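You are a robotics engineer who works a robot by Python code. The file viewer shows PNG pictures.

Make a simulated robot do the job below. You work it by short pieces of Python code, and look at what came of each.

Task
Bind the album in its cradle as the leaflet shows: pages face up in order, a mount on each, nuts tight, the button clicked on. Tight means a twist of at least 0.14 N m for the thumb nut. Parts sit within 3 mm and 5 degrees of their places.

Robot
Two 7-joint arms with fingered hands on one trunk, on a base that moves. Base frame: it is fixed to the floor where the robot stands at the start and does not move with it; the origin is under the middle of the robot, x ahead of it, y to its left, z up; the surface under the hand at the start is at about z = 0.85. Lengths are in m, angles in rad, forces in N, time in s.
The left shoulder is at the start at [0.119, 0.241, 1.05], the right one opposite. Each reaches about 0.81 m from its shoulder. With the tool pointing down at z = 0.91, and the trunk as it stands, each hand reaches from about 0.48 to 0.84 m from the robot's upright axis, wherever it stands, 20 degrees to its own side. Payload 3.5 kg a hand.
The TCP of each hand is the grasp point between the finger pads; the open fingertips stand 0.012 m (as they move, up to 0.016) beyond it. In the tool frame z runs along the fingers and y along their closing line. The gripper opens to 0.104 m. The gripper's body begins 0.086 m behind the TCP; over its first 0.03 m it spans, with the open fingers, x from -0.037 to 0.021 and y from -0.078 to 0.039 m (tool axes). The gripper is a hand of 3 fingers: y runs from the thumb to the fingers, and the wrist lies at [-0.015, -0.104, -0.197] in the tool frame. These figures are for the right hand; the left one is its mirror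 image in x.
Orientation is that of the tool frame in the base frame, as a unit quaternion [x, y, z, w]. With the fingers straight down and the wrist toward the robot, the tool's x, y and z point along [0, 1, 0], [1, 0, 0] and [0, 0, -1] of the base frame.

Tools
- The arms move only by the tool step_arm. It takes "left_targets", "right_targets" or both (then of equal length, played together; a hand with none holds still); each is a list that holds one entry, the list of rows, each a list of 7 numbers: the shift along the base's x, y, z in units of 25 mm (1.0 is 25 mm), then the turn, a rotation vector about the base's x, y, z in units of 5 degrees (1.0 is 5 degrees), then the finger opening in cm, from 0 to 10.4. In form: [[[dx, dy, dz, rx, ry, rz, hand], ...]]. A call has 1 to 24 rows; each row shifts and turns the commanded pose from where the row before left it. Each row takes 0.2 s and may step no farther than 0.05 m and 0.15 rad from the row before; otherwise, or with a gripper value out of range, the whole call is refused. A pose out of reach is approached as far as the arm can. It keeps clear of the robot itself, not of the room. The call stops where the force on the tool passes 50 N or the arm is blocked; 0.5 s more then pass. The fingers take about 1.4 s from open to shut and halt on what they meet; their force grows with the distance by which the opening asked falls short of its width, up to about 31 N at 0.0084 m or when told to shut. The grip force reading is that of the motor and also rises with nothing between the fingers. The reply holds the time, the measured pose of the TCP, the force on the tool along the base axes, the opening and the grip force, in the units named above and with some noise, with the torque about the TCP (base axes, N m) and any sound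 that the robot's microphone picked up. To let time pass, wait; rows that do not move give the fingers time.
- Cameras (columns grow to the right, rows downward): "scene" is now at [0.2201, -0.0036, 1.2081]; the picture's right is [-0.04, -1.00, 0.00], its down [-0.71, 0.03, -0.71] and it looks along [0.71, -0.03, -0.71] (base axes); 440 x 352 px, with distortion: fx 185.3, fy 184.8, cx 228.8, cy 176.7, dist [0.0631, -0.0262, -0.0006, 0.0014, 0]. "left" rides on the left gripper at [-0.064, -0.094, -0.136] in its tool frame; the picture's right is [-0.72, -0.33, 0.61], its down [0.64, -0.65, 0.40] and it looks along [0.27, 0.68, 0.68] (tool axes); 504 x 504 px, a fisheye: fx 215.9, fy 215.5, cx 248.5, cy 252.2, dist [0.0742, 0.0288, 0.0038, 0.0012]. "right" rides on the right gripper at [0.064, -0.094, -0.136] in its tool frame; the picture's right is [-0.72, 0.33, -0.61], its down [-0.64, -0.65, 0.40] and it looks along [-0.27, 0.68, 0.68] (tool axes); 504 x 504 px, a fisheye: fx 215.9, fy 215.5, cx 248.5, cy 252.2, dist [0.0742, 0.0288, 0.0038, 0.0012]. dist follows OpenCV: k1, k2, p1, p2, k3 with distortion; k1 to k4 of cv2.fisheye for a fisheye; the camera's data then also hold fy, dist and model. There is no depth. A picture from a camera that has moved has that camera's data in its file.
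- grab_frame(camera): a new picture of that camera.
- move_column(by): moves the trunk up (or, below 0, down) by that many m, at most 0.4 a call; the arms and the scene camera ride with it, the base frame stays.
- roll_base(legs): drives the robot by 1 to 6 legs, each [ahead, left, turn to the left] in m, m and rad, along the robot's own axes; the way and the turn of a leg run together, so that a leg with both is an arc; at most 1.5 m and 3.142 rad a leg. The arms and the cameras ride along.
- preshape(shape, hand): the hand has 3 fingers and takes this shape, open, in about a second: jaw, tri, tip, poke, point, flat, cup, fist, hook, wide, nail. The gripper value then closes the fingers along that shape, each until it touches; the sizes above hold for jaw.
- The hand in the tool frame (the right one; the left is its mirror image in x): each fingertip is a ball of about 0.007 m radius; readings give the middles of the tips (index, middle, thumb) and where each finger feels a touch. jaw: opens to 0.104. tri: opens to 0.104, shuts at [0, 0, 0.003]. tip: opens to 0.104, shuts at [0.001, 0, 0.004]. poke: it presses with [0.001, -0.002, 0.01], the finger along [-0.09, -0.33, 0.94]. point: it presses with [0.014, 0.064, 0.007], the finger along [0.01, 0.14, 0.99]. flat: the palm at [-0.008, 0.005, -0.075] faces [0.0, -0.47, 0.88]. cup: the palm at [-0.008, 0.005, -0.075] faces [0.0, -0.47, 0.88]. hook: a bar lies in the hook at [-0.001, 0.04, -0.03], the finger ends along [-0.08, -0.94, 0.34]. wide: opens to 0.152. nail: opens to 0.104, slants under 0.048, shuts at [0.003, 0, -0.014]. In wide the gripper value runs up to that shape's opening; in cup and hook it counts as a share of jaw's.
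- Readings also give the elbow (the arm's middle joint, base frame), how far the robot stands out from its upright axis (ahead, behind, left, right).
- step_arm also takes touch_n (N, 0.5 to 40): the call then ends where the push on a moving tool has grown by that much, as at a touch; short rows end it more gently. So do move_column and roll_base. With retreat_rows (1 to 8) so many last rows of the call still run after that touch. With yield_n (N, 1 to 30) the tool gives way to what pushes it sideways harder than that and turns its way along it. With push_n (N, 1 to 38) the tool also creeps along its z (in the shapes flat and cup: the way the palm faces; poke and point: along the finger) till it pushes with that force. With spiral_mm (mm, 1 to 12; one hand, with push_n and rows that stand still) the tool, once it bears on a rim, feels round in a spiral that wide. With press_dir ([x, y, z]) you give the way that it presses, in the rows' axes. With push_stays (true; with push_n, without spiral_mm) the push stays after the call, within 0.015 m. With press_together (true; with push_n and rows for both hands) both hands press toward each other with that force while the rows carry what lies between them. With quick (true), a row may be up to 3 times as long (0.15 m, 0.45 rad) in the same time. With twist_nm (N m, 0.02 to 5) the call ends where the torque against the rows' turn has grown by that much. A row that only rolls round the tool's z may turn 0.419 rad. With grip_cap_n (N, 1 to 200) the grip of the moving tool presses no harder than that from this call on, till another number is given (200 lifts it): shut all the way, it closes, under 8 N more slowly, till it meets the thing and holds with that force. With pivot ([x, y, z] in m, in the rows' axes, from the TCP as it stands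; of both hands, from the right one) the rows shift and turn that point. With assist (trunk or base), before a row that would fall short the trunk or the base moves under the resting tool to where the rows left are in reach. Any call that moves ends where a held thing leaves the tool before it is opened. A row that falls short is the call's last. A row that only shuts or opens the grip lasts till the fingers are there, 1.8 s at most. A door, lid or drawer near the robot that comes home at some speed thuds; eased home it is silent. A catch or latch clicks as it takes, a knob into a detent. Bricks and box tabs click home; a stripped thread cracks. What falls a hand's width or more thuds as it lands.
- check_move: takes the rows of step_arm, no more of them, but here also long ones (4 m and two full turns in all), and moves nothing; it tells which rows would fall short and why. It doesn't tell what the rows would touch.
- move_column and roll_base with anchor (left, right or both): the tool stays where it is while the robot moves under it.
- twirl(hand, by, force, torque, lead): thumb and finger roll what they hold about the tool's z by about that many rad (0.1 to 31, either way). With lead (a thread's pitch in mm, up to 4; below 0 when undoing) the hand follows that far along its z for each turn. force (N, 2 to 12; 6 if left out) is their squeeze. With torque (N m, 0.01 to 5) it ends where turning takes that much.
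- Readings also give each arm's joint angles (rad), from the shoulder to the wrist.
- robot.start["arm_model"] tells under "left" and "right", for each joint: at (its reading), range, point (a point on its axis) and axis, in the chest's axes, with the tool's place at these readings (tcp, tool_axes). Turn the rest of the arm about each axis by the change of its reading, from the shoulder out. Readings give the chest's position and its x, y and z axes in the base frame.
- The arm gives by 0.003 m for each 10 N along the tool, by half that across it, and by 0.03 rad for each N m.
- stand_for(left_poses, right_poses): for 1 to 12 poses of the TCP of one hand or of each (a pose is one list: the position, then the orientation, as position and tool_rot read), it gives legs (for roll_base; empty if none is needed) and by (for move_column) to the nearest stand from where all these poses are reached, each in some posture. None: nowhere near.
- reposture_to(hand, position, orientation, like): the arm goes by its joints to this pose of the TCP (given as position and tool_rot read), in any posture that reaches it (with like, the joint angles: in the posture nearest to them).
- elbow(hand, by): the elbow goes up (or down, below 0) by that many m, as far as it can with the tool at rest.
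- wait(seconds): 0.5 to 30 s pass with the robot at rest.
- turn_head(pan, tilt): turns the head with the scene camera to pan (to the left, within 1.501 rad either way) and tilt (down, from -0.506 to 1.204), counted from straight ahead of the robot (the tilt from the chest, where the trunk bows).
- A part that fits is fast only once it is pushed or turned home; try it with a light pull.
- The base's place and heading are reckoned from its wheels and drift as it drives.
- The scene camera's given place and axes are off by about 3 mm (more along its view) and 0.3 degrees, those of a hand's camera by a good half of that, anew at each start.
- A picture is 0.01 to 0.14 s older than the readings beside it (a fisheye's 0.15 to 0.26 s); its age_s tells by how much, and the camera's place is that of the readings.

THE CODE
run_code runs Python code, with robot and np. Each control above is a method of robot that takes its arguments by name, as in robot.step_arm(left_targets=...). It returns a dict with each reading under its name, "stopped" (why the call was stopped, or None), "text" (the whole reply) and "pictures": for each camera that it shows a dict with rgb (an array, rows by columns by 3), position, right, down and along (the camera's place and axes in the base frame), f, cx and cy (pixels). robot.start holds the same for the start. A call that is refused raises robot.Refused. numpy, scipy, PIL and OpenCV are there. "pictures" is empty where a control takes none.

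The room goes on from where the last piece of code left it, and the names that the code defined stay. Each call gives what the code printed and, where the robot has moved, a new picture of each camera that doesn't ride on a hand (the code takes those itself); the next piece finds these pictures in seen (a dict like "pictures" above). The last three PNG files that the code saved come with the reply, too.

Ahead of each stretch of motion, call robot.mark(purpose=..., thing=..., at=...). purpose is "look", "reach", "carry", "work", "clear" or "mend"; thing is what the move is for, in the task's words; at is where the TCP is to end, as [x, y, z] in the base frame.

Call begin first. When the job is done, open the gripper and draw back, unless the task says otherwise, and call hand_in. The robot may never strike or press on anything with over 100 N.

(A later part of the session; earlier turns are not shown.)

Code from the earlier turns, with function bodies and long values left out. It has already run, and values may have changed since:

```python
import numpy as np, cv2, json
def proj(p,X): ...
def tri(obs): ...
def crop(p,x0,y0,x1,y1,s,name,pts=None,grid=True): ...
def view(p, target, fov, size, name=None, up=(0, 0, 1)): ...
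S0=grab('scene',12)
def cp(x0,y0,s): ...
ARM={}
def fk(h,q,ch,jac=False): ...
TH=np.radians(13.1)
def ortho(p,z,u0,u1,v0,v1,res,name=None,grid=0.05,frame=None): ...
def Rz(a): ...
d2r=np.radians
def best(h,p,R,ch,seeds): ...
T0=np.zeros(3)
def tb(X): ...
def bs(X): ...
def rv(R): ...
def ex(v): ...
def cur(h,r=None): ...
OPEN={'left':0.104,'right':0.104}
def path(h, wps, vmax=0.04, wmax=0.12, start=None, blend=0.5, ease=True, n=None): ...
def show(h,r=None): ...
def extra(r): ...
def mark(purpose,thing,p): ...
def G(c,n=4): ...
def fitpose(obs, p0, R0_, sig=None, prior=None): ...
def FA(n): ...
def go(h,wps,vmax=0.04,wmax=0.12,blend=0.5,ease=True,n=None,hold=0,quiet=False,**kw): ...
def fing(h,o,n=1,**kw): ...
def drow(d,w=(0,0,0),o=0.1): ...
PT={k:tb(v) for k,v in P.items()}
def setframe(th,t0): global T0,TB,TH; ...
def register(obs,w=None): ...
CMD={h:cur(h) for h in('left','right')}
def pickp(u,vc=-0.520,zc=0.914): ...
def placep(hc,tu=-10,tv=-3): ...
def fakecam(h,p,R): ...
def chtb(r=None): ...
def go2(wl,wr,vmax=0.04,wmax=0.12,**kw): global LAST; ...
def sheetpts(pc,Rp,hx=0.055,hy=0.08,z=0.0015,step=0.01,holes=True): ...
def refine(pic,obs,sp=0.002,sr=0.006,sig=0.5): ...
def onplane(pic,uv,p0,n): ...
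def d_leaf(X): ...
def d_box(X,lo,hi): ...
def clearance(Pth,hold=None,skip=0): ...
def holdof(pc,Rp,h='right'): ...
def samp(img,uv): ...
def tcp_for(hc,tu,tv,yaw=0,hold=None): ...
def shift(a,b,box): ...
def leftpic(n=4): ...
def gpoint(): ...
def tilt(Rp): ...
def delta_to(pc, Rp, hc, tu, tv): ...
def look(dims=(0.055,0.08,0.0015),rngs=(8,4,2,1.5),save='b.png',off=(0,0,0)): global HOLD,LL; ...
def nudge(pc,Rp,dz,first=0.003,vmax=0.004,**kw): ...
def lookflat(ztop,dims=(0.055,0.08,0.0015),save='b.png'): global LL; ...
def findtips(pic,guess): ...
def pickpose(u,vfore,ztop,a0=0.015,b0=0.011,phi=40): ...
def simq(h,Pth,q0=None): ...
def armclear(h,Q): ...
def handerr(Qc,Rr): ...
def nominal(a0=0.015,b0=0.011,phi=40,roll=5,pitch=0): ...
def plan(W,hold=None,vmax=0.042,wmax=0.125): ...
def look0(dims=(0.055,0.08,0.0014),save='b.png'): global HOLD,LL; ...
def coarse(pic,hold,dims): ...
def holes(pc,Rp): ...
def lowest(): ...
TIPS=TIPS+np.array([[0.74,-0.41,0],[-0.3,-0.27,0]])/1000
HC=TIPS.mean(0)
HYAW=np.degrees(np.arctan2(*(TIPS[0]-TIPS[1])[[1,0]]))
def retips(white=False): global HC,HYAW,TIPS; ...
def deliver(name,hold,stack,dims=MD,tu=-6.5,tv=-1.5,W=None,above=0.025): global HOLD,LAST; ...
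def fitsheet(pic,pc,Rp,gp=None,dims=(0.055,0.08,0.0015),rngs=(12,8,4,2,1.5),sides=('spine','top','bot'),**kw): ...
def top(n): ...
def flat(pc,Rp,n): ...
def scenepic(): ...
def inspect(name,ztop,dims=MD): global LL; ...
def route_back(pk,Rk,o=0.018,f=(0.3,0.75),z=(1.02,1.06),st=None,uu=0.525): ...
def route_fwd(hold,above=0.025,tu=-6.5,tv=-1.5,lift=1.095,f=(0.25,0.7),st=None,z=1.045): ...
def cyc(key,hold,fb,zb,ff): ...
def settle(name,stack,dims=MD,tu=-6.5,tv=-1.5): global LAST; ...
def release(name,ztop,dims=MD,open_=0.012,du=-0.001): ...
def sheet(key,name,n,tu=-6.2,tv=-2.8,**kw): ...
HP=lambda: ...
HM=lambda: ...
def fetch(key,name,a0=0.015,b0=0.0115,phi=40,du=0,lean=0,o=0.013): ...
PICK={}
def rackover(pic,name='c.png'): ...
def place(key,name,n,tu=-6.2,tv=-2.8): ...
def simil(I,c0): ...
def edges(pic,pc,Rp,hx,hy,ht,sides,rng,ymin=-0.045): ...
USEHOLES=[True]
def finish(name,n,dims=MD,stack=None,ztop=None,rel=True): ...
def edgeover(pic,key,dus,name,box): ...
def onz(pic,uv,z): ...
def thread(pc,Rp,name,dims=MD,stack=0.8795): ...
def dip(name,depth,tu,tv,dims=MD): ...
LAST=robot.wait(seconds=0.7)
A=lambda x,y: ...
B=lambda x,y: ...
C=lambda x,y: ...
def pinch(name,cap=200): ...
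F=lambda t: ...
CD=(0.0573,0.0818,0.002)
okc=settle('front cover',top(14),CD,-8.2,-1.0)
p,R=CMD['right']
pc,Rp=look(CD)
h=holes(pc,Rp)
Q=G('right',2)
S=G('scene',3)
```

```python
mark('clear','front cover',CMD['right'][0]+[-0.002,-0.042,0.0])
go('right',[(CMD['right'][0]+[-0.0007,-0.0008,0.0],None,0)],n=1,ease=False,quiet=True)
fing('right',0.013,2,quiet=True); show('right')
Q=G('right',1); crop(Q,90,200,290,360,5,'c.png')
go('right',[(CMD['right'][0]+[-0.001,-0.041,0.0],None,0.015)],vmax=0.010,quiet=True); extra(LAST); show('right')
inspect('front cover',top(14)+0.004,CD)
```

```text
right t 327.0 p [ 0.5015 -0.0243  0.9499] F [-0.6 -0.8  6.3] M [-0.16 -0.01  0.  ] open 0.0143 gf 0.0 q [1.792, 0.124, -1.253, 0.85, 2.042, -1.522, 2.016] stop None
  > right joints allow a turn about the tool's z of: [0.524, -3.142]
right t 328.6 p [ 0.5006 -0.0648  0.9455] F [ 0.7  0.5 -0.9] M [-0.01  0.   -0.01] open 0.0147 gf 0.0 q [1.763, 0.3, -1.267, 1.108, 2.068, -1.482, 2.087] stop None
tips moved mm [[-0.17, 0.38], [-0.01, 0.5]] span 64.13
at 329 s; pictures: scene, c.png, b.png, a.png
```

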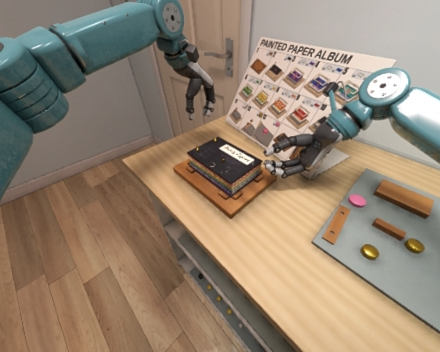

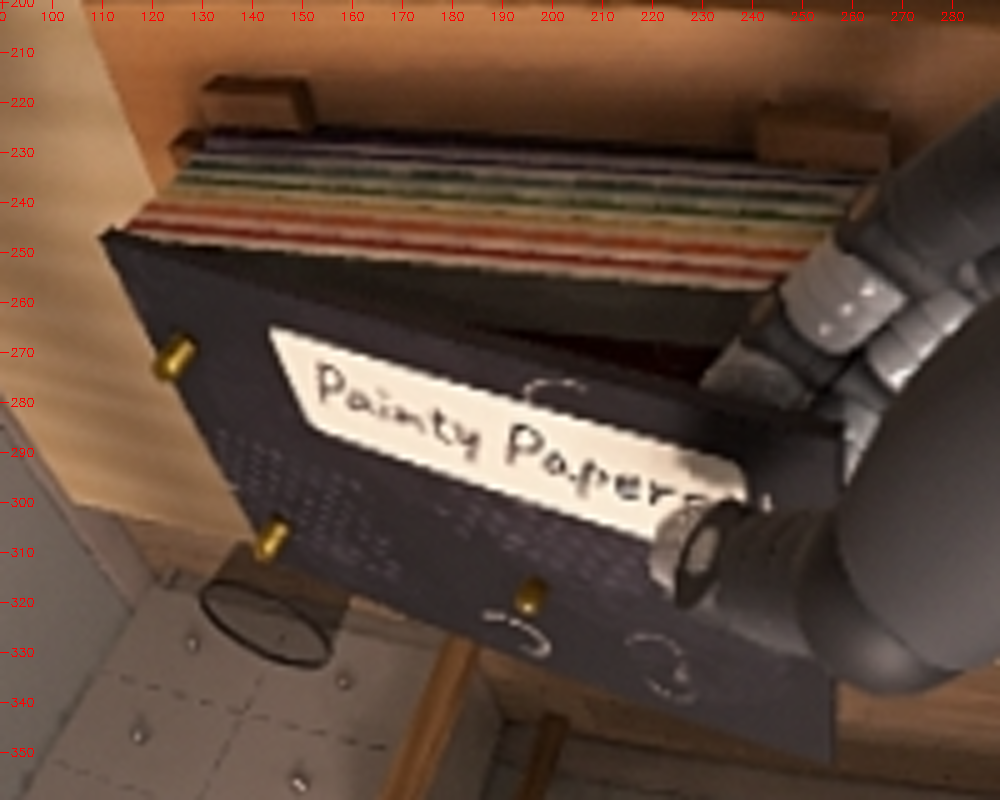

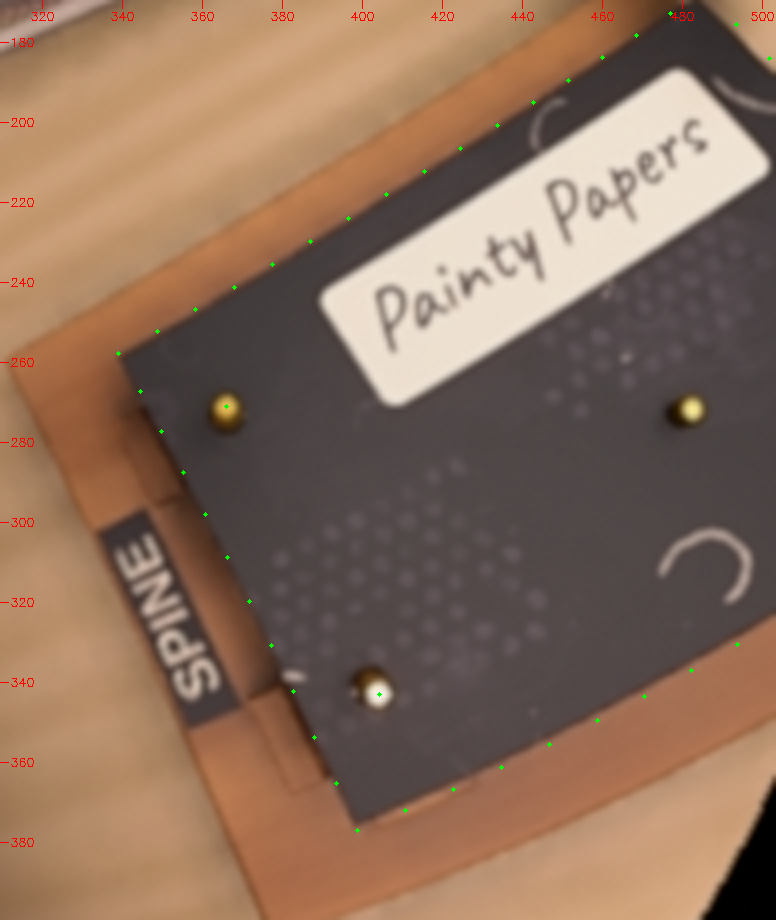

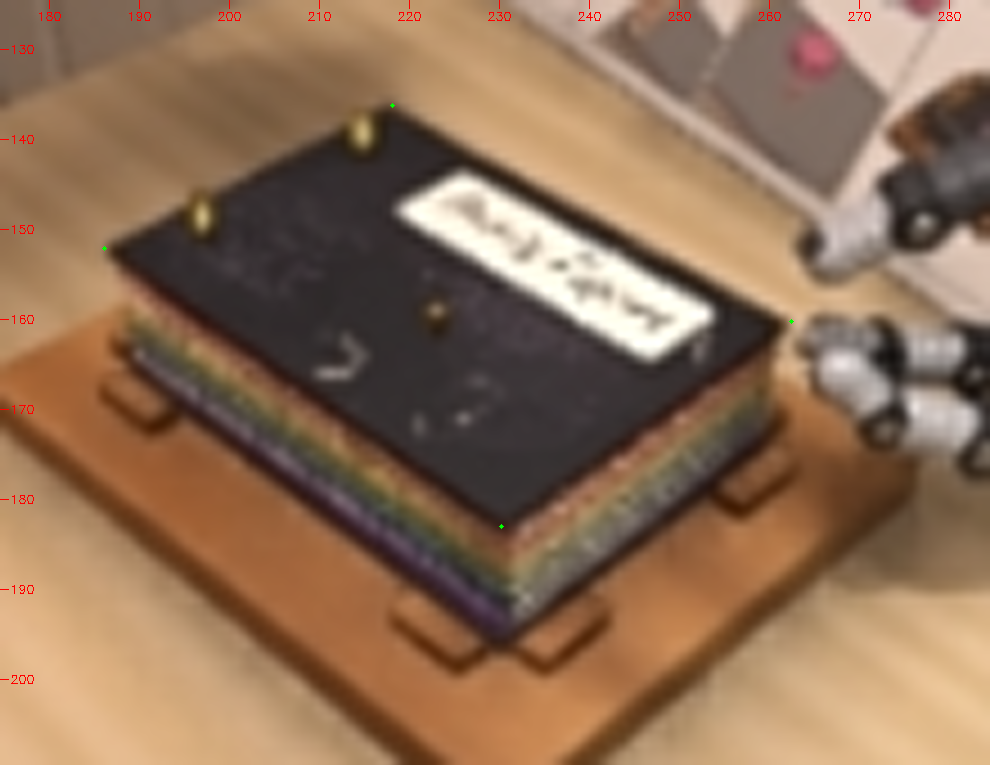

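```python
S=G('scene',4)
ortho(S,0.862,0.42,0.76,-0.42,-0.18,0.0004,'a.png',0.02)
ortho(S0,0.862,0.42,0.76,-0.42,-0.18,0.0004,'b.png',0.02)
crop(PICK['red'],10,200,140,320,8,'c.png')
```

```text
at 329 s; pictures: a.png, b.png, c.png
```

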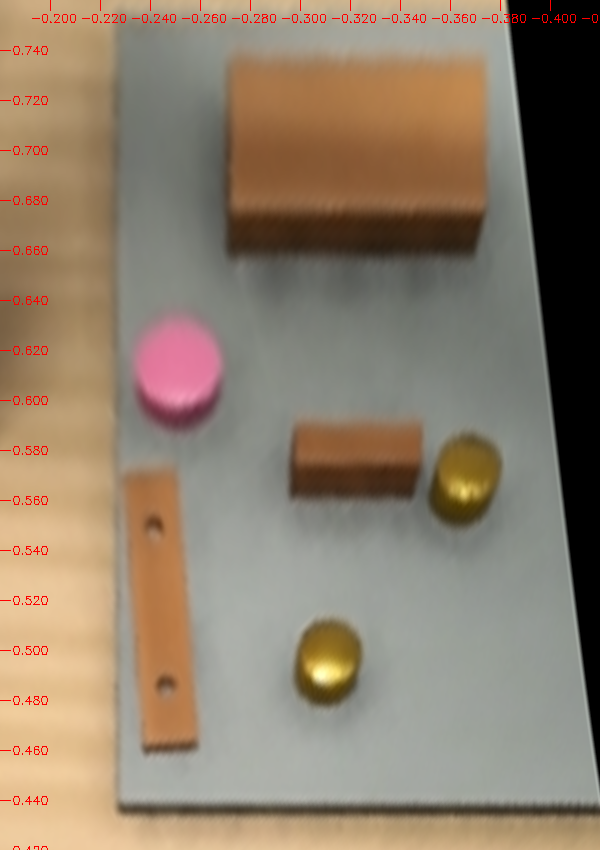

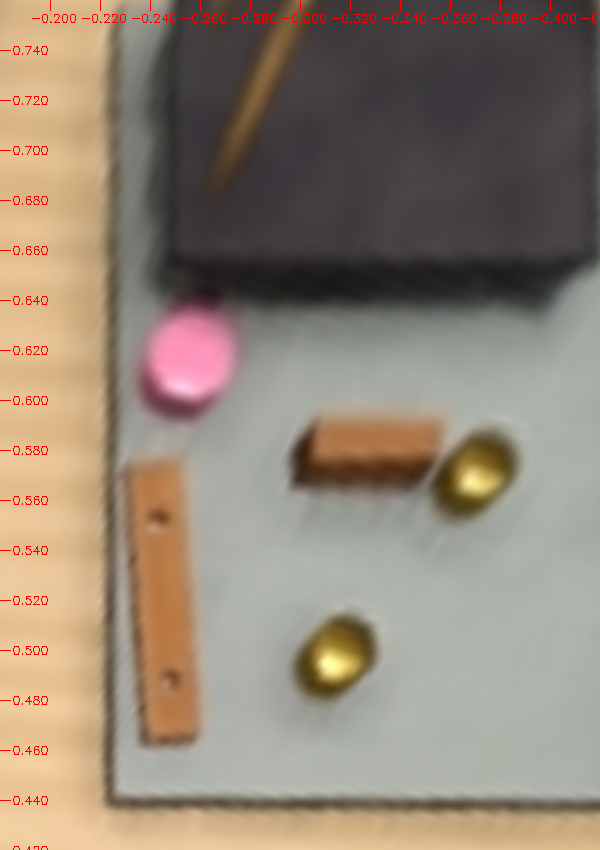

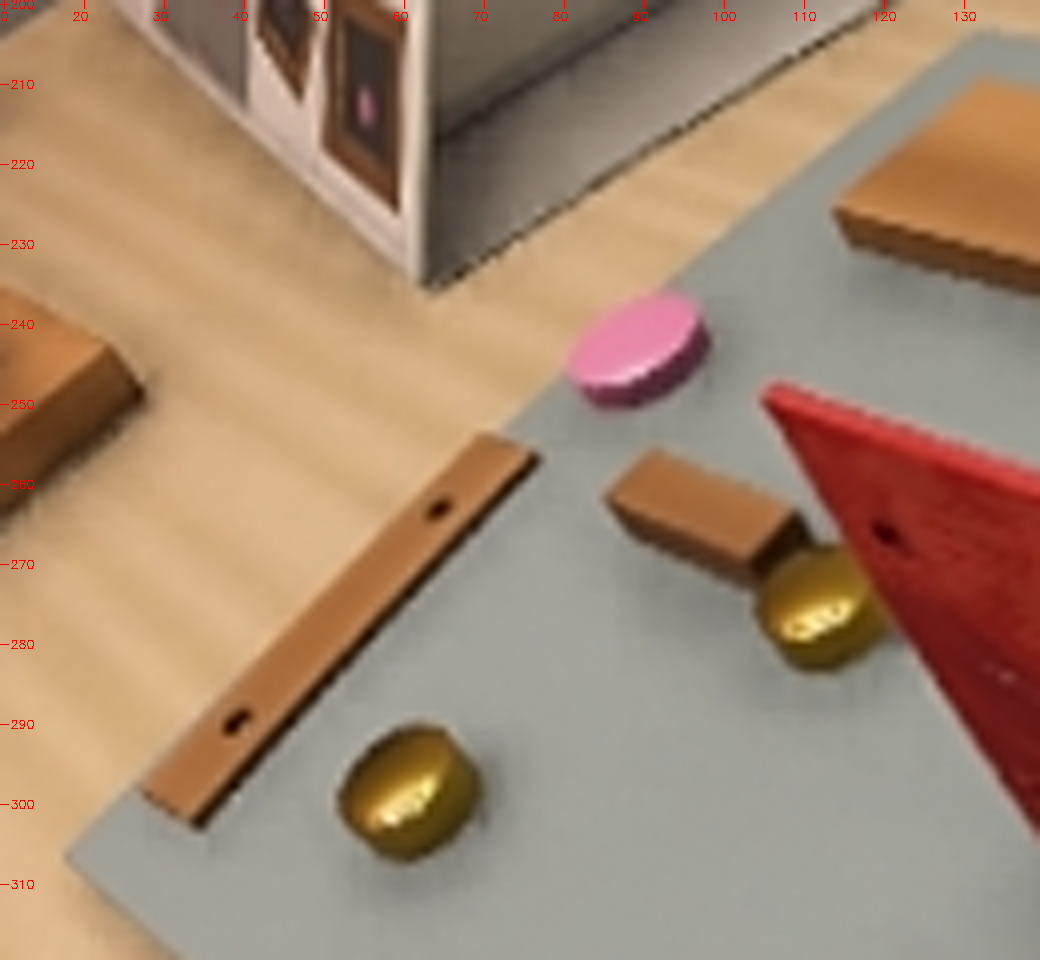

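```python
def RD(psi):
    y=np.array([np.cos(d2r(psi)),np.sin(d2r(psi)),0]); z=np.array([0,0,-1.]); return np.c_[np.cross(y,z),y,z]
ch=chtb(); print(ARM['right']['rng'].T); print(LAST['right_joint angles'],LAST['left_joint angles'])
rs=np.random.RandomState(1)
def scan(h,p,psis=range(-60,181,20)):
    rng=ARM[h]['rng']; seeds=[np.array(LAST[h+'_joint angles'])]+[rs.uniform(rng[:,0],rng[:,1]) for _ in range(10)]
    for psi in psis:
        b=best(h,np.array(p),RD(psi),ch,seeds)
        if not b[0]:
            pts=fk(h,b[2],ch)[2]; print('  ',psi,'margin',round(-b[1],2),np.round(b[2],2),'elbow',np.round(pts[3],2)); seeds[0]=b[2]
for nm,p in [('strip',(0.516,-0.2435,0.865)),('far post',(0.486,0.108,0.935)),('near post',(0.422,0.108,0.935))]:
    print(nm,'right'); scan('right',p)
```

```text
[[-1.1519 -0.4014 -2.5656  0.0349 -2.8623 -2.0071 -3.002 ]
 [ 2.9671  2.5656  2.5656  2.5133  2.8623  2.0071  3.002 ]]
[1.763, 0.3, -1.267, 1.108, 2.068, -1.482, 2.087] [2.135, 0.527, -1.656, 0.899, 1.696, -1.326, 0.068]
strip right
   -60 margin 0.14 [ 2.32  0.16 -2.09  1.69  1.84 -1.74  2.86] elbow [ 0.48 -0.42  1.17]
   -40 margin 0.3 [ 2.31  0.25 -2.04  1.87  1.62 -1.71  2.67] elbow [ 0.49 -0.44  1.17]
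   -20 margin 0.31 [ 2.25  0.37 -1.95  2.03  1.39 -1.7   2.43] elbow [ 0.5  -0.47  1.15]
   0 margin 0.35 [ 2.17  0.51 -1.86  2.16  1.18 -1.65  2.13] elbow [ 0.52 -0.51  1.13]
   20 margin 0.27 [ 2.06  0.67 -1.74  2.25  1.03 -1.54  1.75] elbow [ 0.52 -0.55  1.1 ]
   40 margin 0.25 [ 1.48  0.74 -1.1   2.27  0.88 -1.65  1.11] elbow [ 0.51 -0.58  0.97]
   60 margin 0.3 [ 1.55  0.86 -1.18  2.22  1.07 -1.34  0.75] elbow [ 0.51 -0.61  1.  ]
   80 margin 0.4 [ 1.57  0.9  -1.19  2.11  1.33 -1.17  0.28] elbow [ 0.51 -0.62  1.  ]
   100 margin 0.55 [ 1.57  0.87 -1.18  1.96  1.61 -1.17 -0.22] elbow [ 0.51 -0.61  1.  ]
   120 margin 0.7 [ 1.58  0.79 -1.16  1.79  1.82 -1.3  -0.66] elbow [ 0.52 -0.59  1.  ]
   140 margin 0.53 [ 1.62  0.69 -1.19  1.62  1.96 -1.48 -1.04] elbow [ 0.52 -0.56  1.  ]
   160 margin 0.37 [ 1.71  0.58 -1.3   1.46  2.07 -1.64 -1.38] elbow [ 0.53 -0.53  1.02]
   180 margin 0.23 [ 1.81  0.47 -1.45  1.32  2.15 -1.78 -1.71] elbow [ 0.53 -0.49  1.04]
far post right
near post right
   80 margin 0.0 [ 2.02 -0.4  -1.5   0.67 -1.6   1.06 -2.94] elbow [ 0.39 -0.27  1.1 ]
at 329 s; pictures: none, as the robot has not moved
```

```python
print(ARM['left']['rng'].T)
for nm,p in [('strip',(0.516,-0.2435,0.865)),('nutB',(0.491,-0.309,0.865)),('nutA',(0.563,-0.363,0.865)),('button',(0.607,-0.25,0.865)),('far post',(0.486,0.108,0.935)),('near post',(0.422,0.108,0.935)),('stud',(0.439,0.026,0.935))]:
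    print(nm,'left'); scan('left',p,range(-160,121,20))
print('stud right'); scan('right',(0.439,0.026,0.935))
```

```text
[[-1.1519 -0.4014 -2.5656  0.0349 -2.8623 -2.0071 -3.002 ]
 [ 2.9671  2.5656  2.5656  2.5133  2.8623  2.0071  3.002 ]]
strip left
   -100 margin 0.24 [ 1.82 -0.16 -1.44  0.86  2.06 -1.43 -1.24] elbow [ 0.29 -0.03  1.04]
   -80 margin 0.39 [ 1.75 -0.02 -1.35  1.18  1.82 -1.24 -0.76] elbow [0.28 0.01 1.02]
   -60 margin 0.48 [ 1.74  0.07 -1.38  1.41  1.58 -1.1  -0.25] elbow [0.27 0.04 1.02]
   -40 margin 0.51 [ 1.77  0.11 -1.43  1.57  1.3  -1.08  0.3 ] elbow [0.26 0.05 1.03]
   -20 margin 0.48 [ 1.81  0.08 -1.49  1.66  1.09 -1.18  0.81] elbow [0.27 0.04 1.04]
   0 margin 0.41 [ 1.9   0.   -1.57  1.67  1.01 -1.33  1.26] elbow [0.28 0.02 1.06]
   20 margin 0.29 [ 1.94 -0.11 -1.61  1.6   1.01 -1.52  1.6 ] elbow [ 0.29 -0.01  1.07]
   40 margin 0.16 [ 2.03 -0.24 -1.7   1.46  1.15 -1.63  1.91] elbow [ 0.3  -0.05  1.1 ]
   60 margin 0.04 [ 1.95 -0.36 -1.63  1.24  1.14 -1.86  2.09] elbow [ 0.3  -0.09  1.07]
nutB left
   -100 margin 0.18 [ 1.75 -0.22 -1.36  1.01  1.91 -1.38 -1.04] elbow [ 0.3  -0.05  1.03]
   -80 margin 0.3 [ 1.73 -0.1  -1.37  1.28  1.73 -1.18 -0.57] elbow [ 0.29 -0.01  1.02]
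   -60 margin 0.37 [ 1.76 -0.03 -1.42  1.49  1.48 -1.07 -0.04] elbow [0.28 0.01 1.03]
   -40 margin 0.38 [ 1.8  -0.02 -1.47  1.62  1.22 -1.1   0.51] elbow [0.28 0.01 1.04]
   -20 margin 0.33 [ 1.84 -0.07 -1.52  1.68  1.04 -1.24  0.99] elbow [ 0.29 -0.    1.05]
   0 margin 0.24 [ 1.92 -0.16 -1.58  1.66  1.   -1.41  1.4 ] elbow [ 0.29 -0.03  1.07]
   20 margin 0.12 [ 2.01 -0.28 -1.65  1.57  1.08 -1.55  1.74] elbow [ 0.3  -0.07  1.09]
nutA left
   -60 margin 0.02 [ 1.85 -0.38 -1.51  0.87 -1.4   1.    2.8 ] elbow [ 0.3  -0.09  1.05]
   -40 margin 0.07 [ 1.9  -0.33 -1.59  1.08  1.46 -0.93  0.28] elbow [ 0.3  -0.08  1.06]
   -20 margin 0.04 [ 1.88 -0.36 -1.56  1.16  1.15 -1.1   0.79] elbow [ 0.3  -0.09  1.06]
button left
   -60 margin 0.11 [ 1.89 -0.29 -1.6   0.61 -1.1   1.07  2.39] elbow [ 0.3  -0.07  1.06]
   -40 margin 0.2 [ 1.68 -0.2  -1.2   0.95  1.26 -1.15 -0.11] elbow [ 0.29 -0.04  1.01]
   -20 margin 0.23 [ 1.75 -0.17 -1.36  1.1   1.11 -1.13  0.45] elbow [ 0.29 -0.03  1.02]
   0 margin 0.19 [ 1.81 -0.22 -1.46  1.13  0.98 -1.24  0.91] elbow [ 0.3  -0.05  1.04]
   20 margin 0.08 [ 1.85 -0.32 -1.52  1.03  0.94 -1.39  1.26] elbow [ 0.3  -0.08  1.05]
far post left
   -80 margin 0.22 [ 2.04  0.25 -1.81  0.35  2.46 -1.78 -1.69] elbow [0.24 0.08 1.1 ]
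   -60 margin 0.49 [ 1.92  0.53 -1.36  0.9   2.05 -1.52 -1.12] elbow [0.18 0.14 1.07]
   -40 margin 0.67 [ 1.85  0.67 -1.26  1.2   1.85 -1.34 -0.66] elbow [0.15 0.17 1.06]
   -20 margin 0.78 [ 1.83  0.75 -1.26  1.42  1.62 -1.22 -0.18] elbow [0.12 0.18 1.05]
   0 margin 0.78 [ 1.86  0.77 -1.3   1.58  1.37 -1.22  0.33] elbow [0.12 0.18 1.06]
   20 margin 0.67 [ 1.9   0.75 -1.37  1.66  1.18 -1.34  0.79] elbow [0.13 0.18 1.07]
   40 margin 0.58 [ 2.07  0.67 -1.61  1.67 -2.    1.42 -1.91] elbow [0.14 0.16 1.1 ]
   60 margin 0.52 [ 2.37  0.49 -2.05  1.59 -1.77  1.37 -1.5 ] elbow [0.16 0.12 1.18]
   80 margin 0.42 [ 2.4   0.34 -2.15  1.45 -1.63  1.49 -1.24] elbow [0.19 0.09 1.19]
   100 margin 0.36 [ 2.37  0.2  -2.19  1.23 -1.48  1.64 -1.05] elbow [0.22 0.06 1.18]
   120 margin 0.12 [ 2.23  0.12 -2.07  0.94 -1.49  1.88 -0.89] elbow [0.25 0.04 1.15]
near post left
   -120 margin 0.0 [ 2.15  0.27 -2.17  0.57  2.63 -2.01 -2.28] elbow [0.23 0.09 1.12]
   -100 margin 0.18 [ 2.1   0.48 -1.82  0.81 -0.7   1.82  1.31] elbow [0.19 0.13 1.11]
   -80 margin 0.48 [ 2.18  0.64 -1.93  1.06 -0.62  1.53  1.62] elbow [0.14 0.16 1.12]
   -60 margin 0.67 [ 2.11  0.8  -1.71  1.3  -0.85  1.33  2.06] elbow [0.11 0.18 1.1 ]
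   -40 margin 0.64 [ 1.75  0.87 -1.14  1.52  1.82 -1.37 -0.55] elbow [0.09 0.19 1.04]
   -20 margin 0.78 [ 1.8   0.96 -1.22  1.7   1.64 -1.23 -0.1 ] elbow [0.06 0.2  1.05]
   0 margin 0.67 [ 1.83  0.97 -1.27  1.84  1.39 -1.25  0.39] elbow [0.06 0.2  1.05]
   20 margin 0.58 [ 1.88  0.94 -1.33  1.93  1.2  -1.38  0.85] elbow [0.07 0.2  1.06]
   40 margin 0.46 [ 1.99  0.86 -1.47  1.94  1.11 -1.55  1.27] elbow [0.09 0.19 1.08]
   60 margin 0.34 [ 2.15  0.74 -1.67  1.89 -1.98  1.67 -1.49] elbow [0.12 0.17 1.12]
   80 margin 0.29 [ 2.31  0.59 -1.9   1.77 -1.8   1.72 -1.15] elbow [0.15 0.14 1.16]
   100 margin 0.22 [ 2.36  0.45 -2.02  1.6  -1.61  1.78 -0.89] elbow [0.17 0.12 1.18]
   120 margin 0.15 [ 2.36  0.33 -2.1   1.4  -1.42  1.86 -0.68] elbow [0.2  0.09 1.18]
stud left
   -140 margin 0.0 [ 2.18  0.12 -2.15  0.7   2.61 -2.01 -2.39] elbow [0.25 0.05 1.13]
   -120 margin 0.12 [ 2.08  0.3  -1.77  0.85 -0.72  1.89  1.2 ] elbow [0.23 0.09 1.11]
   -100 margin 0.34 [ 2.08  0.46 -1.71  1.06 -0.73  1.67  1.55] elbow [0.19 0.13 1.11]
   -80 margin 0.57 [ 2.06  0.61 -1.65  1.28 -0.81  1.44  1.91] elbow [0.16 0.15 1.1 ]
   -60 margin 0.7 [ 2.08  0.73 -1.64  1.49 -0.94  1.21  2.3 ] elbow [0.13 0.17 1.1 ]
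   -40 margin 0.83 [ 2.13  0.81 -1.68  1.68  1.99 -1.03 -0.38] elbow [0.1  0.18 1.11]
   -20 margin 0.67 [ 2.01  0.85 -1.51  1.84  1.61 -1.08  0.19] elbow [0.09 0.19 1.09]
   0 margin 0.56 [ 1.98  0.83 -1.45  1.96  1.33 -1.22  0.69] elbow [0.1  0.18 1.08]
   20 margin 0.51 [ 2.06  0.76 -1.54  2.   -1.94  1.38 -2.  ] elbow [0.12 0.18 1.1 ]
   40 margin 0.49 [ 2.19  0.65 -1.69  1.98 -1.94  1.52 -1.59] elbow [0.14 0.16 1.13]
   60 margin 0.38 [ 2.3   0.51 -1.83  1.9  -1.82  1.63 -1.24] elbow [0.17 0.13 1.16]
   80 margin 0.3 [ 2.37  0.36 -1.94  1.75 -1.65  1.71 -0.96] elbow [0.19 0.09 1.18]
   100 margin 0.23 [ 2.39  0.24 -2.03  1.57 -1.46  1.78 -0.74] elbow [0.21 0.06 1.19]
   120 margin 0.14 [ 2.38  0.14 -2.09  1.37 -1.28  1.87 -0.54] elbow [0.23 0.04 1.19]
stud right
   20 margin 0.11 [ 2.14 -0.29 -1.64  1.13  1.24 -1.54  1.56] elbow [ 0.41 -0.3   1.13]
   40 margin 0.24 [ 2.09 -0.16 -1.57  1.28  1.19 -1.4   1.28] elbow [ 0.44 -0.32  1.12]
   60 margin 0.34 [ 2.08 -0.06 -1.58  1.34  1.3  -1.18  0.94] elbow [ 0.46 -0.35  1.12]
   80 margin 0.39 [ 2.05 -0.01 -1.56  1.29  1.48 -1.05  0.47] elbow [ 0.47 -0.36  1.11]
   100 margin 0.37 [ 2.07 -0.03 -1.61  1.14  1.85 -0.97 -0.11] elbow [ 0.47 -0.35  1.11]
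   120 margin 0.27 [ 1.91 -0.13 -1.31  0.87  1.82 -1.26 -0.62] elbow [ 0.45 -0.33  1.07]
at 329 s; pictures: none, as the robot has not moved
```

```python
print(ch); print({k:v for k,v in LAST.items() if 'base' in k or 'chest' in k or 'stand' in k})
B0=np.array([0.007,-0.365,d2r(28)])
def chat(u,v,hd):
    Rr=Rz(d2r(hd)-B0[2]); c0=np.array([B0[0],B0[1],0]); return (np.array([u,v,0])+Rr@(ch[0]-c0),Rr@ch[1])
q0=np.array([1.8,0.4,-1.4,1.5,1.5,-1.15,0.2])
need=[((0.516,-0.2435,0.865),[94]),((0.454,0.108,0.93),[90]),((0.486,0.108,0.935),[60,80,100]),((0.422,0.108,0.935),[60,80,100]),((0.491,-0.309,0.865),[80]),((0.563,-0.363,0.865),[60]),((0.607,-0.25,0.865),[70])]
import time as _t; t0=_t.time(); res=[]
for v in (-0.365,-0.3,-0.24,-0.18,-0.12):
    for hd in (10,20,28,36,45):
        c=chat(0.007,v,hd); ms=[]
        for p,ps in need:
            m=[]
            for psi in ps:
                b=best('right',np.array(p),RD(psi),c,[q0]); m.append(-9 if b[0] else min(-b[1],b[2][3]-0.3))
            ms.append(min(m))
        print(v,hd,np.round(ms,2))
print(_t.time()-t0)
```

```text
(array([ 0.0956, -0.3206,  1.0555]), array([[ 0.8481, -0.4694,  0.2458],
       [ 0.4508,  0.883 ,  0.1307],
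       [-0.2784, -0.    ,  0.9605]]))
{'stands out': [0.776, 0.24, 0.43, 0.378], 'chest position': [0.1614, -0.2905, 1.0555], 'chest axes': [[0.7192, 0.6365, -0.2784], [-0.6627, 0.7488, 0.0], [0.2084, 0.1845, 0.9605]]}
-0.365 10 [ 0.76 -9.   -9.   -9.    0.52  0.59  0.73]
-0.365 20 [ 0.66 -9.   -9.   -9.    0.33  0.4   0.85]
-0.365 28 [ 0.5  -9.   -9.   -9.    0.19  0.27  0.68]
-0.365 36 [0.36 0.3  0.2  0.25 0.08 0.17 0.54]
-0.365 45 [ 0.24  0.62  0.59  0.53 -9.    0.1   0.41]
-0.3 10 [ 0.74 -9.   -9.   -9.    0.41  0.52  0.9 ]
-0.3 20 [ 0.53  0.01 -9.    0.    0.24  0.35  0.72]
-0.3 28 [0.39 0.31 0.25 0.26 0.12 0.25 0.57]
-0.3 36 [0.27 0.57 0.54 0.48 0.03 0.18 0.45]
-0.3 45 [ 0.17  0.81  0.67  0.61 -9.    0.14  0.36]
-0.24 10 [ 0.64 -9.   -9.   -9.    0.36  0.5   0.85]
-0.24 20 [0.45 0.3  0.24 0.25 0.2  0.35 0.65]
-0.24 28 [0.32 0.53 0.51 0.46 0.11 0.27 0.52]
-0.24 36 [0.23 0.77 0.69 0.64 0.05 0.23 0.42]
-0.24 45 [0.16 0.68 0.64 0.54 0.03 0.23 0.35]
-0.18 10 [0.58 0.23 0.15 0.21 0.35 0.52 0.79]
-0.18 20 [0.41 0.51 0.48 0.45 0.21 0.4  0.61]
-0.18 28 [0.31 0.73 0.71 0.64 0.15 0.34 0.51]
-0.18 36 [0.24 0.64 0.61 0.48 0.12 0.33 0.43]
-0.18 45 [0.2  0.46 0.43 0.31 0.09 0.13 0.39]
-0.12 10 [0.56 0.44 0.39 0.4  0.38 0.59 0.78]
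-0.12 20 [0.42 0.71 0.68 0.57 0.28 0.49 0.63]
-0.12 28 [0.34 0.6  0.56 0.41 0.23 0.46 0.54]
-0.12 36 [0.29 0.44 0.4  0.26 0.23 0.31 0.49]
-0.12 45 [0.27 0.28 0.24 0.1  0.   0.07 0.4 ]
6.929319620132446
at 329 s; pictures: none, as the robot has not moved
```

```python
print(PT); print(TH,T0)
print([ (k,v) for k,v in LAST.items() if k not in('text','pictures') and not k.startswith(('left','right'))])
B1=np.array([0.005,-0.16,d2r(19)])
def ride(p,R,a,b):
    Rr=Rz(b[2]-a[2]); return np.array([b[0],b[1],0])+Rr@(np.array(p)-[a[0],a[1],0]),Rr@R
ph,Rh=ride((0.516,-0.2435,0.955),RD(94),B1,B0); print(ph)
p,R=CMD['right']; w=rv(Rh@R.T); F=lambda t: ex(t*w)@R
W=[(p+[0.005,-0.06,0.02],F(0.1),0.02),([0.525,-0.25,0.985],F(0.6),0.03),(ph,Rh,0.04)]
plan(W,None,0.04,0.14); Pth=path('right',W,0.04,0.14,start=(*CMD['right'],OPEN['right'])); print(np.round(simq('right',Pth)[::3],2))
print('left rides to',ride(*cur('left'),B0,B1)[0])
```

```text
{'black_bl': array([ 0.7399, -0.4385,  0.8598]), 'black_tl': array([ 0.7391, -0.4385,  0.9734]), 'black_tr': array([ 0.7385, -0.6005,  0.9731]), 'blue_bl': array([ 0.4593, -0.4399,  0.8585]), 'blue_tl': array([ 0.4596, -0.4397,  0.9684]), 'button': array([ 0.6061, -0.2498,  0.8668]), 'cov_fl': array([ 0.7463, -0.2381,  0.8774]), 'cov_fl6': array([0.5254, 0.064 , 0.8796]), 'cov_fl9': array([0.5103, 0.123 , 0.8771]), 'cov_fr': array([ 0.7448, -0.4002,  0.8773]), 'cov_fr9': array([ 0.5098, -0.0402,  0.8763]), 'cov_nl': array([ 0.6326, -0.2384,  0.8778]), 'cov_nl6': array([0.4128, 0.0608, 0.8763]), 'cov_nl9': array([0.3977, 0.1236, 0.8762]), 'cov_nr': array([ 0.633 , -0.4009,  0.8771]), 'cov_nr6': array([ 0.4172, -0.1023,  0.888 ]), 'cov_nr9': array([ 0.397 , -0.0402,  0.8757]), 'cr_fl': array([0.5419, 0.1549, 0.8733]), 'cr_fr': array([ 0.5421, -0.0733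,  0.8719]), 'cr_nl': array([0.3643, 0.1553, 0.8712]), 'cr_nr': array([ 0.3642, -0.0731,  0.8704]), 'green_bl': array([ 0.7008, -0.441 ,  0.8586]), 'green_tl': array([ 0.6995, -0.4392,  0.9698]), 'green_tr': array([ 0.7005, -0.6018,  0.9671]), 'mat_fl': array([ 0.7607, -0.2254,  0.857 ]), 'mat_nl': array([ 0.4404, -0.2255,  0.8546]), 'nutA': array([ 0.5626, -0.3627,  0.867 ]), 'nutB': array([ 0.4904, -0.3087,  0.8664]), 'orange_bl': array([ 0.6195, -0.4406,  0.8588]), 'orange_tl': array([ 0.6199, -0.4398,  0.9688]), 'orange_tr': array([ 0.6187, -0.5994,  0.9687]), 'pf_base': array([ 0.7216, -0.2529,  0.8786]), 'pf_base6': array([0.5015, 0.0487, 0.8811]), 'pf_base9': array([0.4862, 0.1088, 0.8765]), 'pf_top': array([ 0.7217, -0.2526,  0.9346]), 'pf_top6': array([0.5012, 0.0527, 0.9364]), 'pf_top9': array([0.4862, 0.1086, 0.9343]), 'pn_base': array([ 0.6579, -0.2529,  0.8782]), 'pn_base6': array([0.4381, 0.0469, 0.8785]), 'pn_base9': array([0.422 , 0.1091, 0.8765]), 'pn_top': array([ 0.6582, -0.2531,  0.9349]), 'pn_top6': array([0.4371, 0.0508, 0.9349]), 'pn_top9': array([0.4225, 0.1086, 0.9341]), 'purple_bl': array([ 0.6595, -0.4402,  0.8599]), 'purple_tl': array([ 0.6598, -0.4401,  0.9692]), 'purple_tr': array([ 0.6593, -0.6   ,  0.9686]), 'red_bl': array([ 0.539 , -0.4396,  0.8594]), 'red_tl': array([ 0.5399, -0.4401,  0.9679]), 'red_tr': array([ 0.5385, -0.5982,  0.9696]), 'sh_f': array([ 0.5475, -0.2404,  0.8635]), 'sh_n': array([ 0.4835, -0.245 ,  0.8635]), 'teal_bl': array([ 0.5793, -0.4401,  0.8593]), 'teal_tl': array([ 0.5792, -0.4396,  0.969 ]), 'teal_tr': array([ 0.5795, -0.5994,  0.9681]), 'yellow_bl': array([ 0.4994, -0.4401,  0.8583]), 'yellow_tl': array([ 0.5   , -0.4395,  0.9681]), 'yellow_tr': array([ 0.5008, -0.6031,  0.9664])}
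0.23592046753029927 [-0.0065 -0.0012  0.    ]
[('stopped', None), ('time', 328.6), ('trunk travel left (down, up)', [-0.149, 0.605]), ('robot x, y, heading', [0.0859, -0.3552, 0.724]), ('stands out', [0.776, 0.24, 0.43, 0.378]), ('chest position', [0.1614, -0.2905, 1.0555]), ('chest axes', [[0.7192, 0.6365, -0.2784], [-0.6627, 0.7488, 0.0], [0.2084, 0.1845, 0.9605]]), ('head pan, tilt', [0.298, 0.75])]
[ 0.5248 -0.3675  0.955 ]
22 rows {'hand-leaf': (0.049, 1), 'hand-rack': (0.945, 1), 'hand-table': (0.022, 1)} 
 arm {'leaf': (0.099, 0), 'rack': (1.0, 0), 'table': (0.173, 21)}
every row is in reach
right fingertips at the last pose, as now bent (base frame): [[0.578, -0.225, 0.952], [0.593, -0.217, 0.952], [0.596, -0.248, 0.953]]
[[ 1.76  0.3  -1.27  1.11  2.07 -1.48  2.09]
 [ 1.78  0.45 -1.22  1.25  2.05 -1.58  1.81]
 [ 1.8   0.5  -1.19  1.3   1.98 -1.65  1.44]
 [ 1.81  0.57 -1.15  1.38  1.92 -1.68  1.09]
 [ 1.81  0.66 -1.09  1.51  1.88 -1.68  0.75]
 [ 1.76  0.79 -1.02  1.68  1.85 -1.64  0.41]
 [ 1.67  0.96 -0.93  1.87  1.87 -1.56  0.03]
 [ 1.55  1.14 -0.83  2.01  1.93 -1.47 -0.38]]
left rides to [0.5855 0.3124 0.9673]
at 329 s; pictures: scene
```

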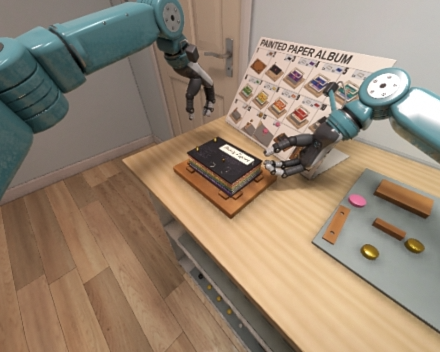

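```python
LA=leftpic(); SA=scenepic(); RA=G('right',4)
crop(LA,330,160,504,390,5,'a.png'); crop(RA,60,190,300,370,5,'b.png'); crop(SA,165,120,290,225,9,'c.png')
print(TIPS,HC,HYAW)
```

```text
[[0.4861 0.1085 0.9342]
 [0.4219 0.1084 0.9342]] [0.454  0.1084 0.9342] 0.11221573156599289
at 329 s; pictures: a.png, b.png, c.png
```

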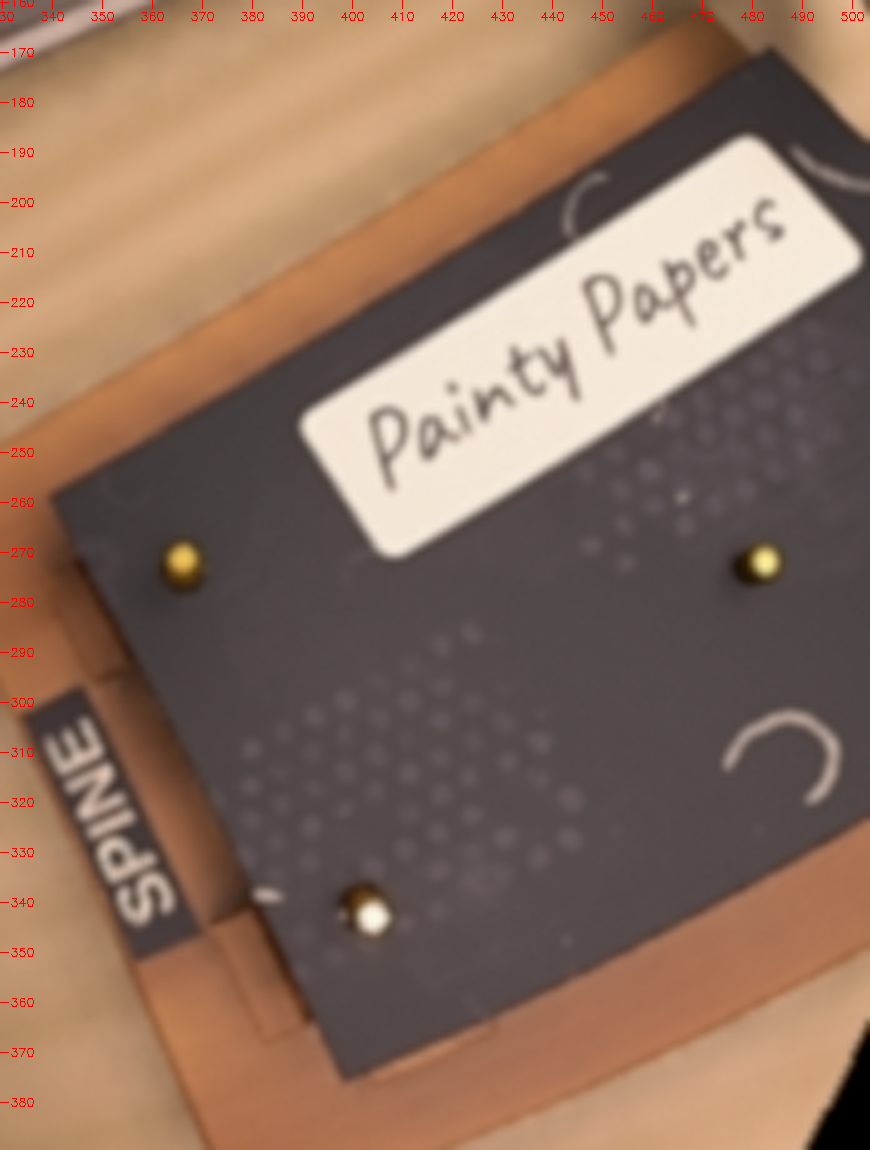

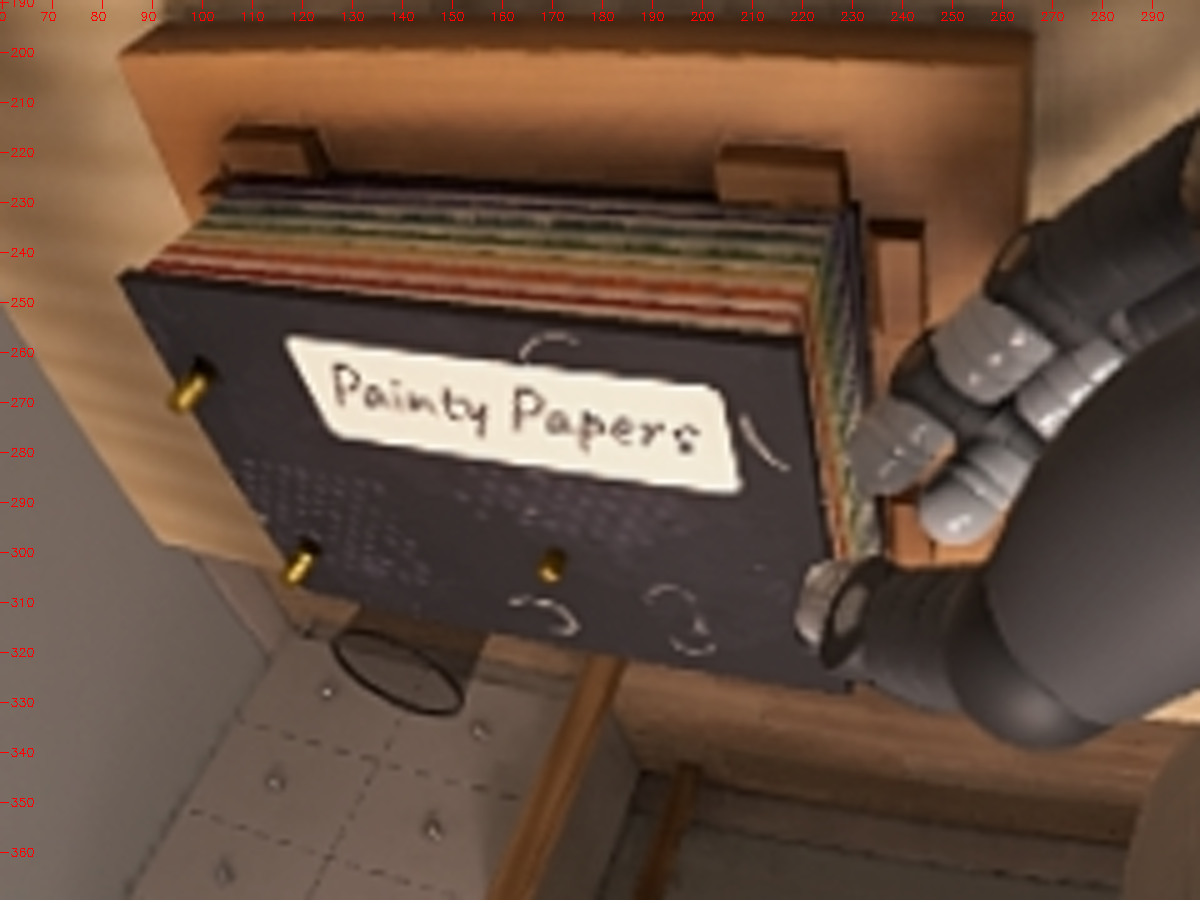

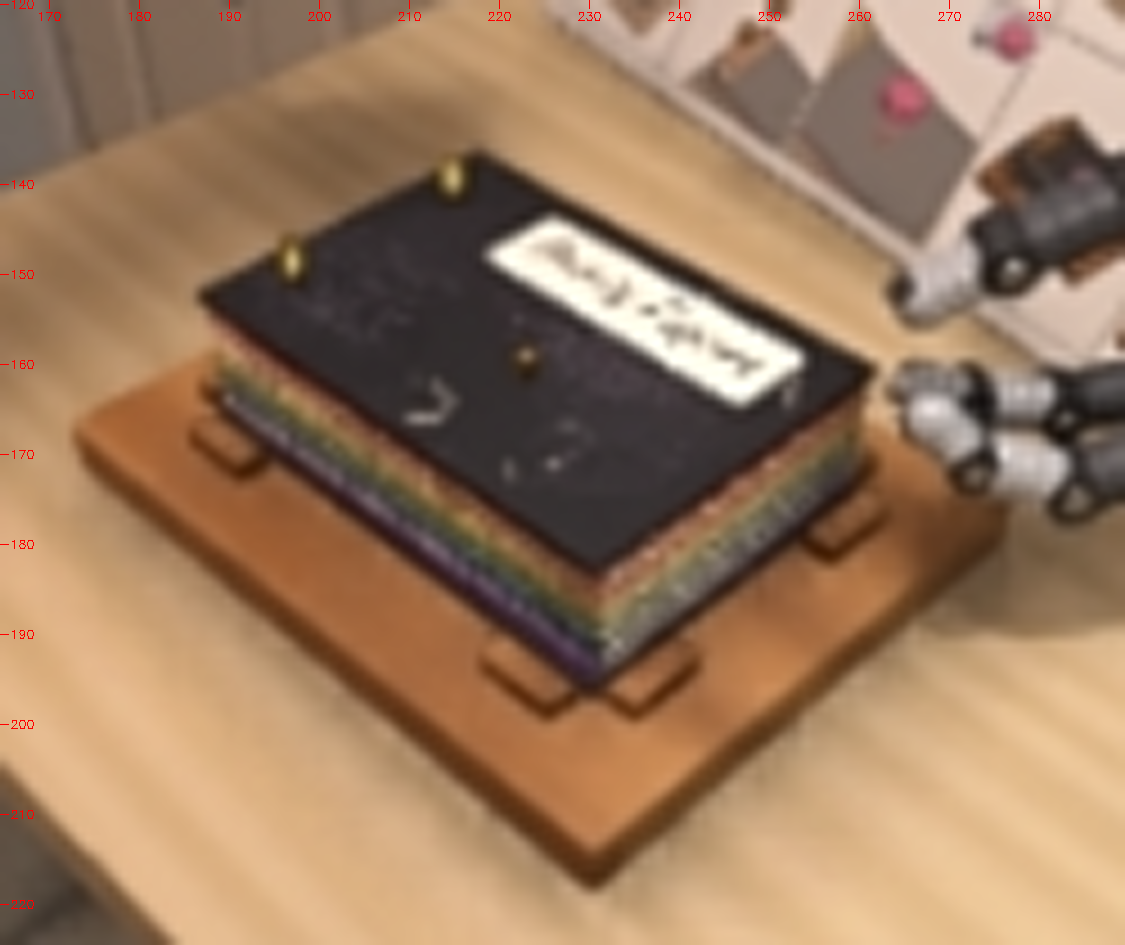

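```python
A=lambda x,y: np.array(cp(330,160,5)(x,y)); B=lambda x,y: np.array(cp(60,190,5)(x,y)); C=lambda x,y: np.array(cp(165,120,9)(x,y))
pts={'fc_fl':[(LA,A(48,496)),(RA,B(120,278)),(SA,C(478,150))],
'fc_fr':[(LA,A(771,47)),(RA,B(803,341)),(SA,C(878,369))],
'fc_nl':[(LA,A(345,1082)),(SA,C(198,293))],
'fc_nr':[(RA,B(850,693)),(SA,C(597,567))],
'lab_fl':[(LA,A(295,419)),(RA,B(283,335)),(SA,C(553,213))],
'lab_fr':[(LA,A(750,129)),(RA,B(721,387)),(SA,C(809,356))],
'lab_nl':[(LA,A(389,564)),(RA,B(333,435)),(SA,C(482,255))],
'lab_nr':[(LA,A(869,260)),(RA,B(743,494)),(SA,C(740,411))],
'stud_top':[(LA,A(766,561)),(RA,B(550,574)),(SA,C(526,352))],
'tip_f':[(LA,A(183,557)),(RA,B(178,404)),(SA,C(452,165))],
'tip_n':[(LA,A(373,917)),(RA,B(292,578)),(SA,C(291,249))]}
LM={}
for k,ob in pts.items():
    X,e=tri(ob); LM[k]=tb(X); print(k,tb(X),np.array(e).tolist(),'| LA on z', onz(LA,ob[0][1],0.9342 if k[:3]=='tip' else 0.929 if k[:4]=='stud' else 0.9222) if ob[0][0] is LA else '')
```

```text
fc_fl [0.512  0.1247 0.92  ] [[-1.2, -0.0], [-0.3, 1.0], [0.3, 0.4]] | LA on z [0.5107 0.1236 0.9222]
fc_fr [ 0.5128 -0.0405  0.9188] [[-1.1, -0.3], [-1.5, 1.5], [0.5, 0.6]] | LA on z [ 0.511  -0.0384  0.9222]
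fc_nl [0.3977 0.1229 0.9223] [[0.0, -0.1], [-0.0, -0.0]] | LA on z [0.3976 0.123  0.9222]
fc_nr [ 0.4    -0.0405  0.9206] [[-0.9, 0.3], [0.4, 0.4]] | LA on z 
lab_fl [0.5012 0.0785 0.9211] [[-1.4, -0.5], [-0.7, 1.4], [0.3, 0.6]] | LA on z [0.4999 0.078  0.9222]
lab_fr [ 0.5016 -0.024   0.9207] [[-0.7, -0.5], [-1.3, 1.1], [0.3, 0.6]] | LA on z [ 0.5005 -0.0231  0.9222]
lab_nl [0.4707 0.0783 0.9208] [[-1.3, -0.3], [-0.3, 1.1], [0.2, 0.4]] | LA on z [0.4698 0.0778 0.9222]
lab_nr [ 0.4712 -0.0244  0.9197] [[-0.7, -0.3], [-0.3, 0.7], [0.1, 0.3]] | LA on z [ 0.4704 -0.023   0.9222]
stud_top [0.4403 0.027  0.9273] [[-0.9, -0.7], [-1.2, 1.2], [0.3, 0.7]] | LA on z [0.4396 0.0274 0.929 ]
tip_f [0.4869 0.1091 0.9324] [[-1.0, 0.1], [-0.0, 0.7], [0.2, 0.2]] | LA on z [0.4862 0.1084 0.9342]
tip_n [0.4224 0.1086 0.9319] [[-0.9, -0.8], [-0.1, 0.7], [0.0, 0.3]] | LA on z [0.422  0.1084 0.9342]
at 329 s; pictures: none, as the robot has not moved
```

```python
LM={k:onz(LA,ob[0][1],0.9342 if k[:3]=='tip' else 0.929 if k[:4]=='stud' else 0.9222) for k,ob in pts.items() if ob[0][0] is LA}
LM['fc_nr']=LM['fc_nl']+LM['fc_fr']-LM['fc_fl']
for k in('cr_fl','cr_fr','cr_nl','cr_nr'): LM[k]=np.r_[PT[k][:2],0.8715]
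SB=G('scene',4); SB['tabref']=(TH,T0.copy())
mark('reach','spine strip',(0.516,-0.2435,0.955))
go('right',W,vmax=0.04,wmax=0.14,quiet=True); show('right')
if not LAST['stopped']:
    a=d2r(23.5); du,dv=B1[:2]-B0[:2]
    LAST=robot.roll_base(legs=[[float(du*np.cos(a)+dv*np.sin(a)),float(-du*np.sin(a)+dv*np.cos(a)),float(B1[2]-B0[2])]])
    print(LAST['stopped'],tb(np.r_[LAST['robot x, y, heading'][:2],0]),np.degrees(LAST['robot x, y, heading'][2]-TH)); show('right'); show('left')
    LAST=robot.turn_head(pan=-0.22,tilt=0.70)
    SN=G('scene',4); view(SN,'a.png') if False else crop(SN,0,0,440,352,2.5,'a.png',proj(SN,bs(np.array(list(LM.values())+[PT['sh_f'],PT['sh_n'],PT['mat_nl'],PT['button']]))))
```

```text
right t 333.4 p [ 0.5263 -0.3696  0.9564] F [ 0.2 -0.8  0.1] M [ 0.    0.   -0.01] open 0.0372 gf 0.0 q [1.557, 1.182, -0.836, 2.025, 1.962, -1.443, -0.436] stop None
None [ 0.0045 -0.1572  0.    ] 18.96945989367835
right t 335.2 p [ 0.5157 -0.2396  0.9557] F [0.4 0.7 0. ] M [-0.02  0.    0.  ] open 0.0372 gf 0.1 q [1.557, 1.182, -0.836, 2.023, 1.962, -1.445, -0.435] stop None
left t 335.2 p [0.5834 0.3166 0.9681] F [0.6 0.9 1. ] M [-0.04 -0.    0.  ] open 0.0503 gf 0.0 q [2.143, 0.529, -1.655, 0.902, 1.696, -1.332, 0.072] stop None
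at 337 s; pictures: scene, a.png
```

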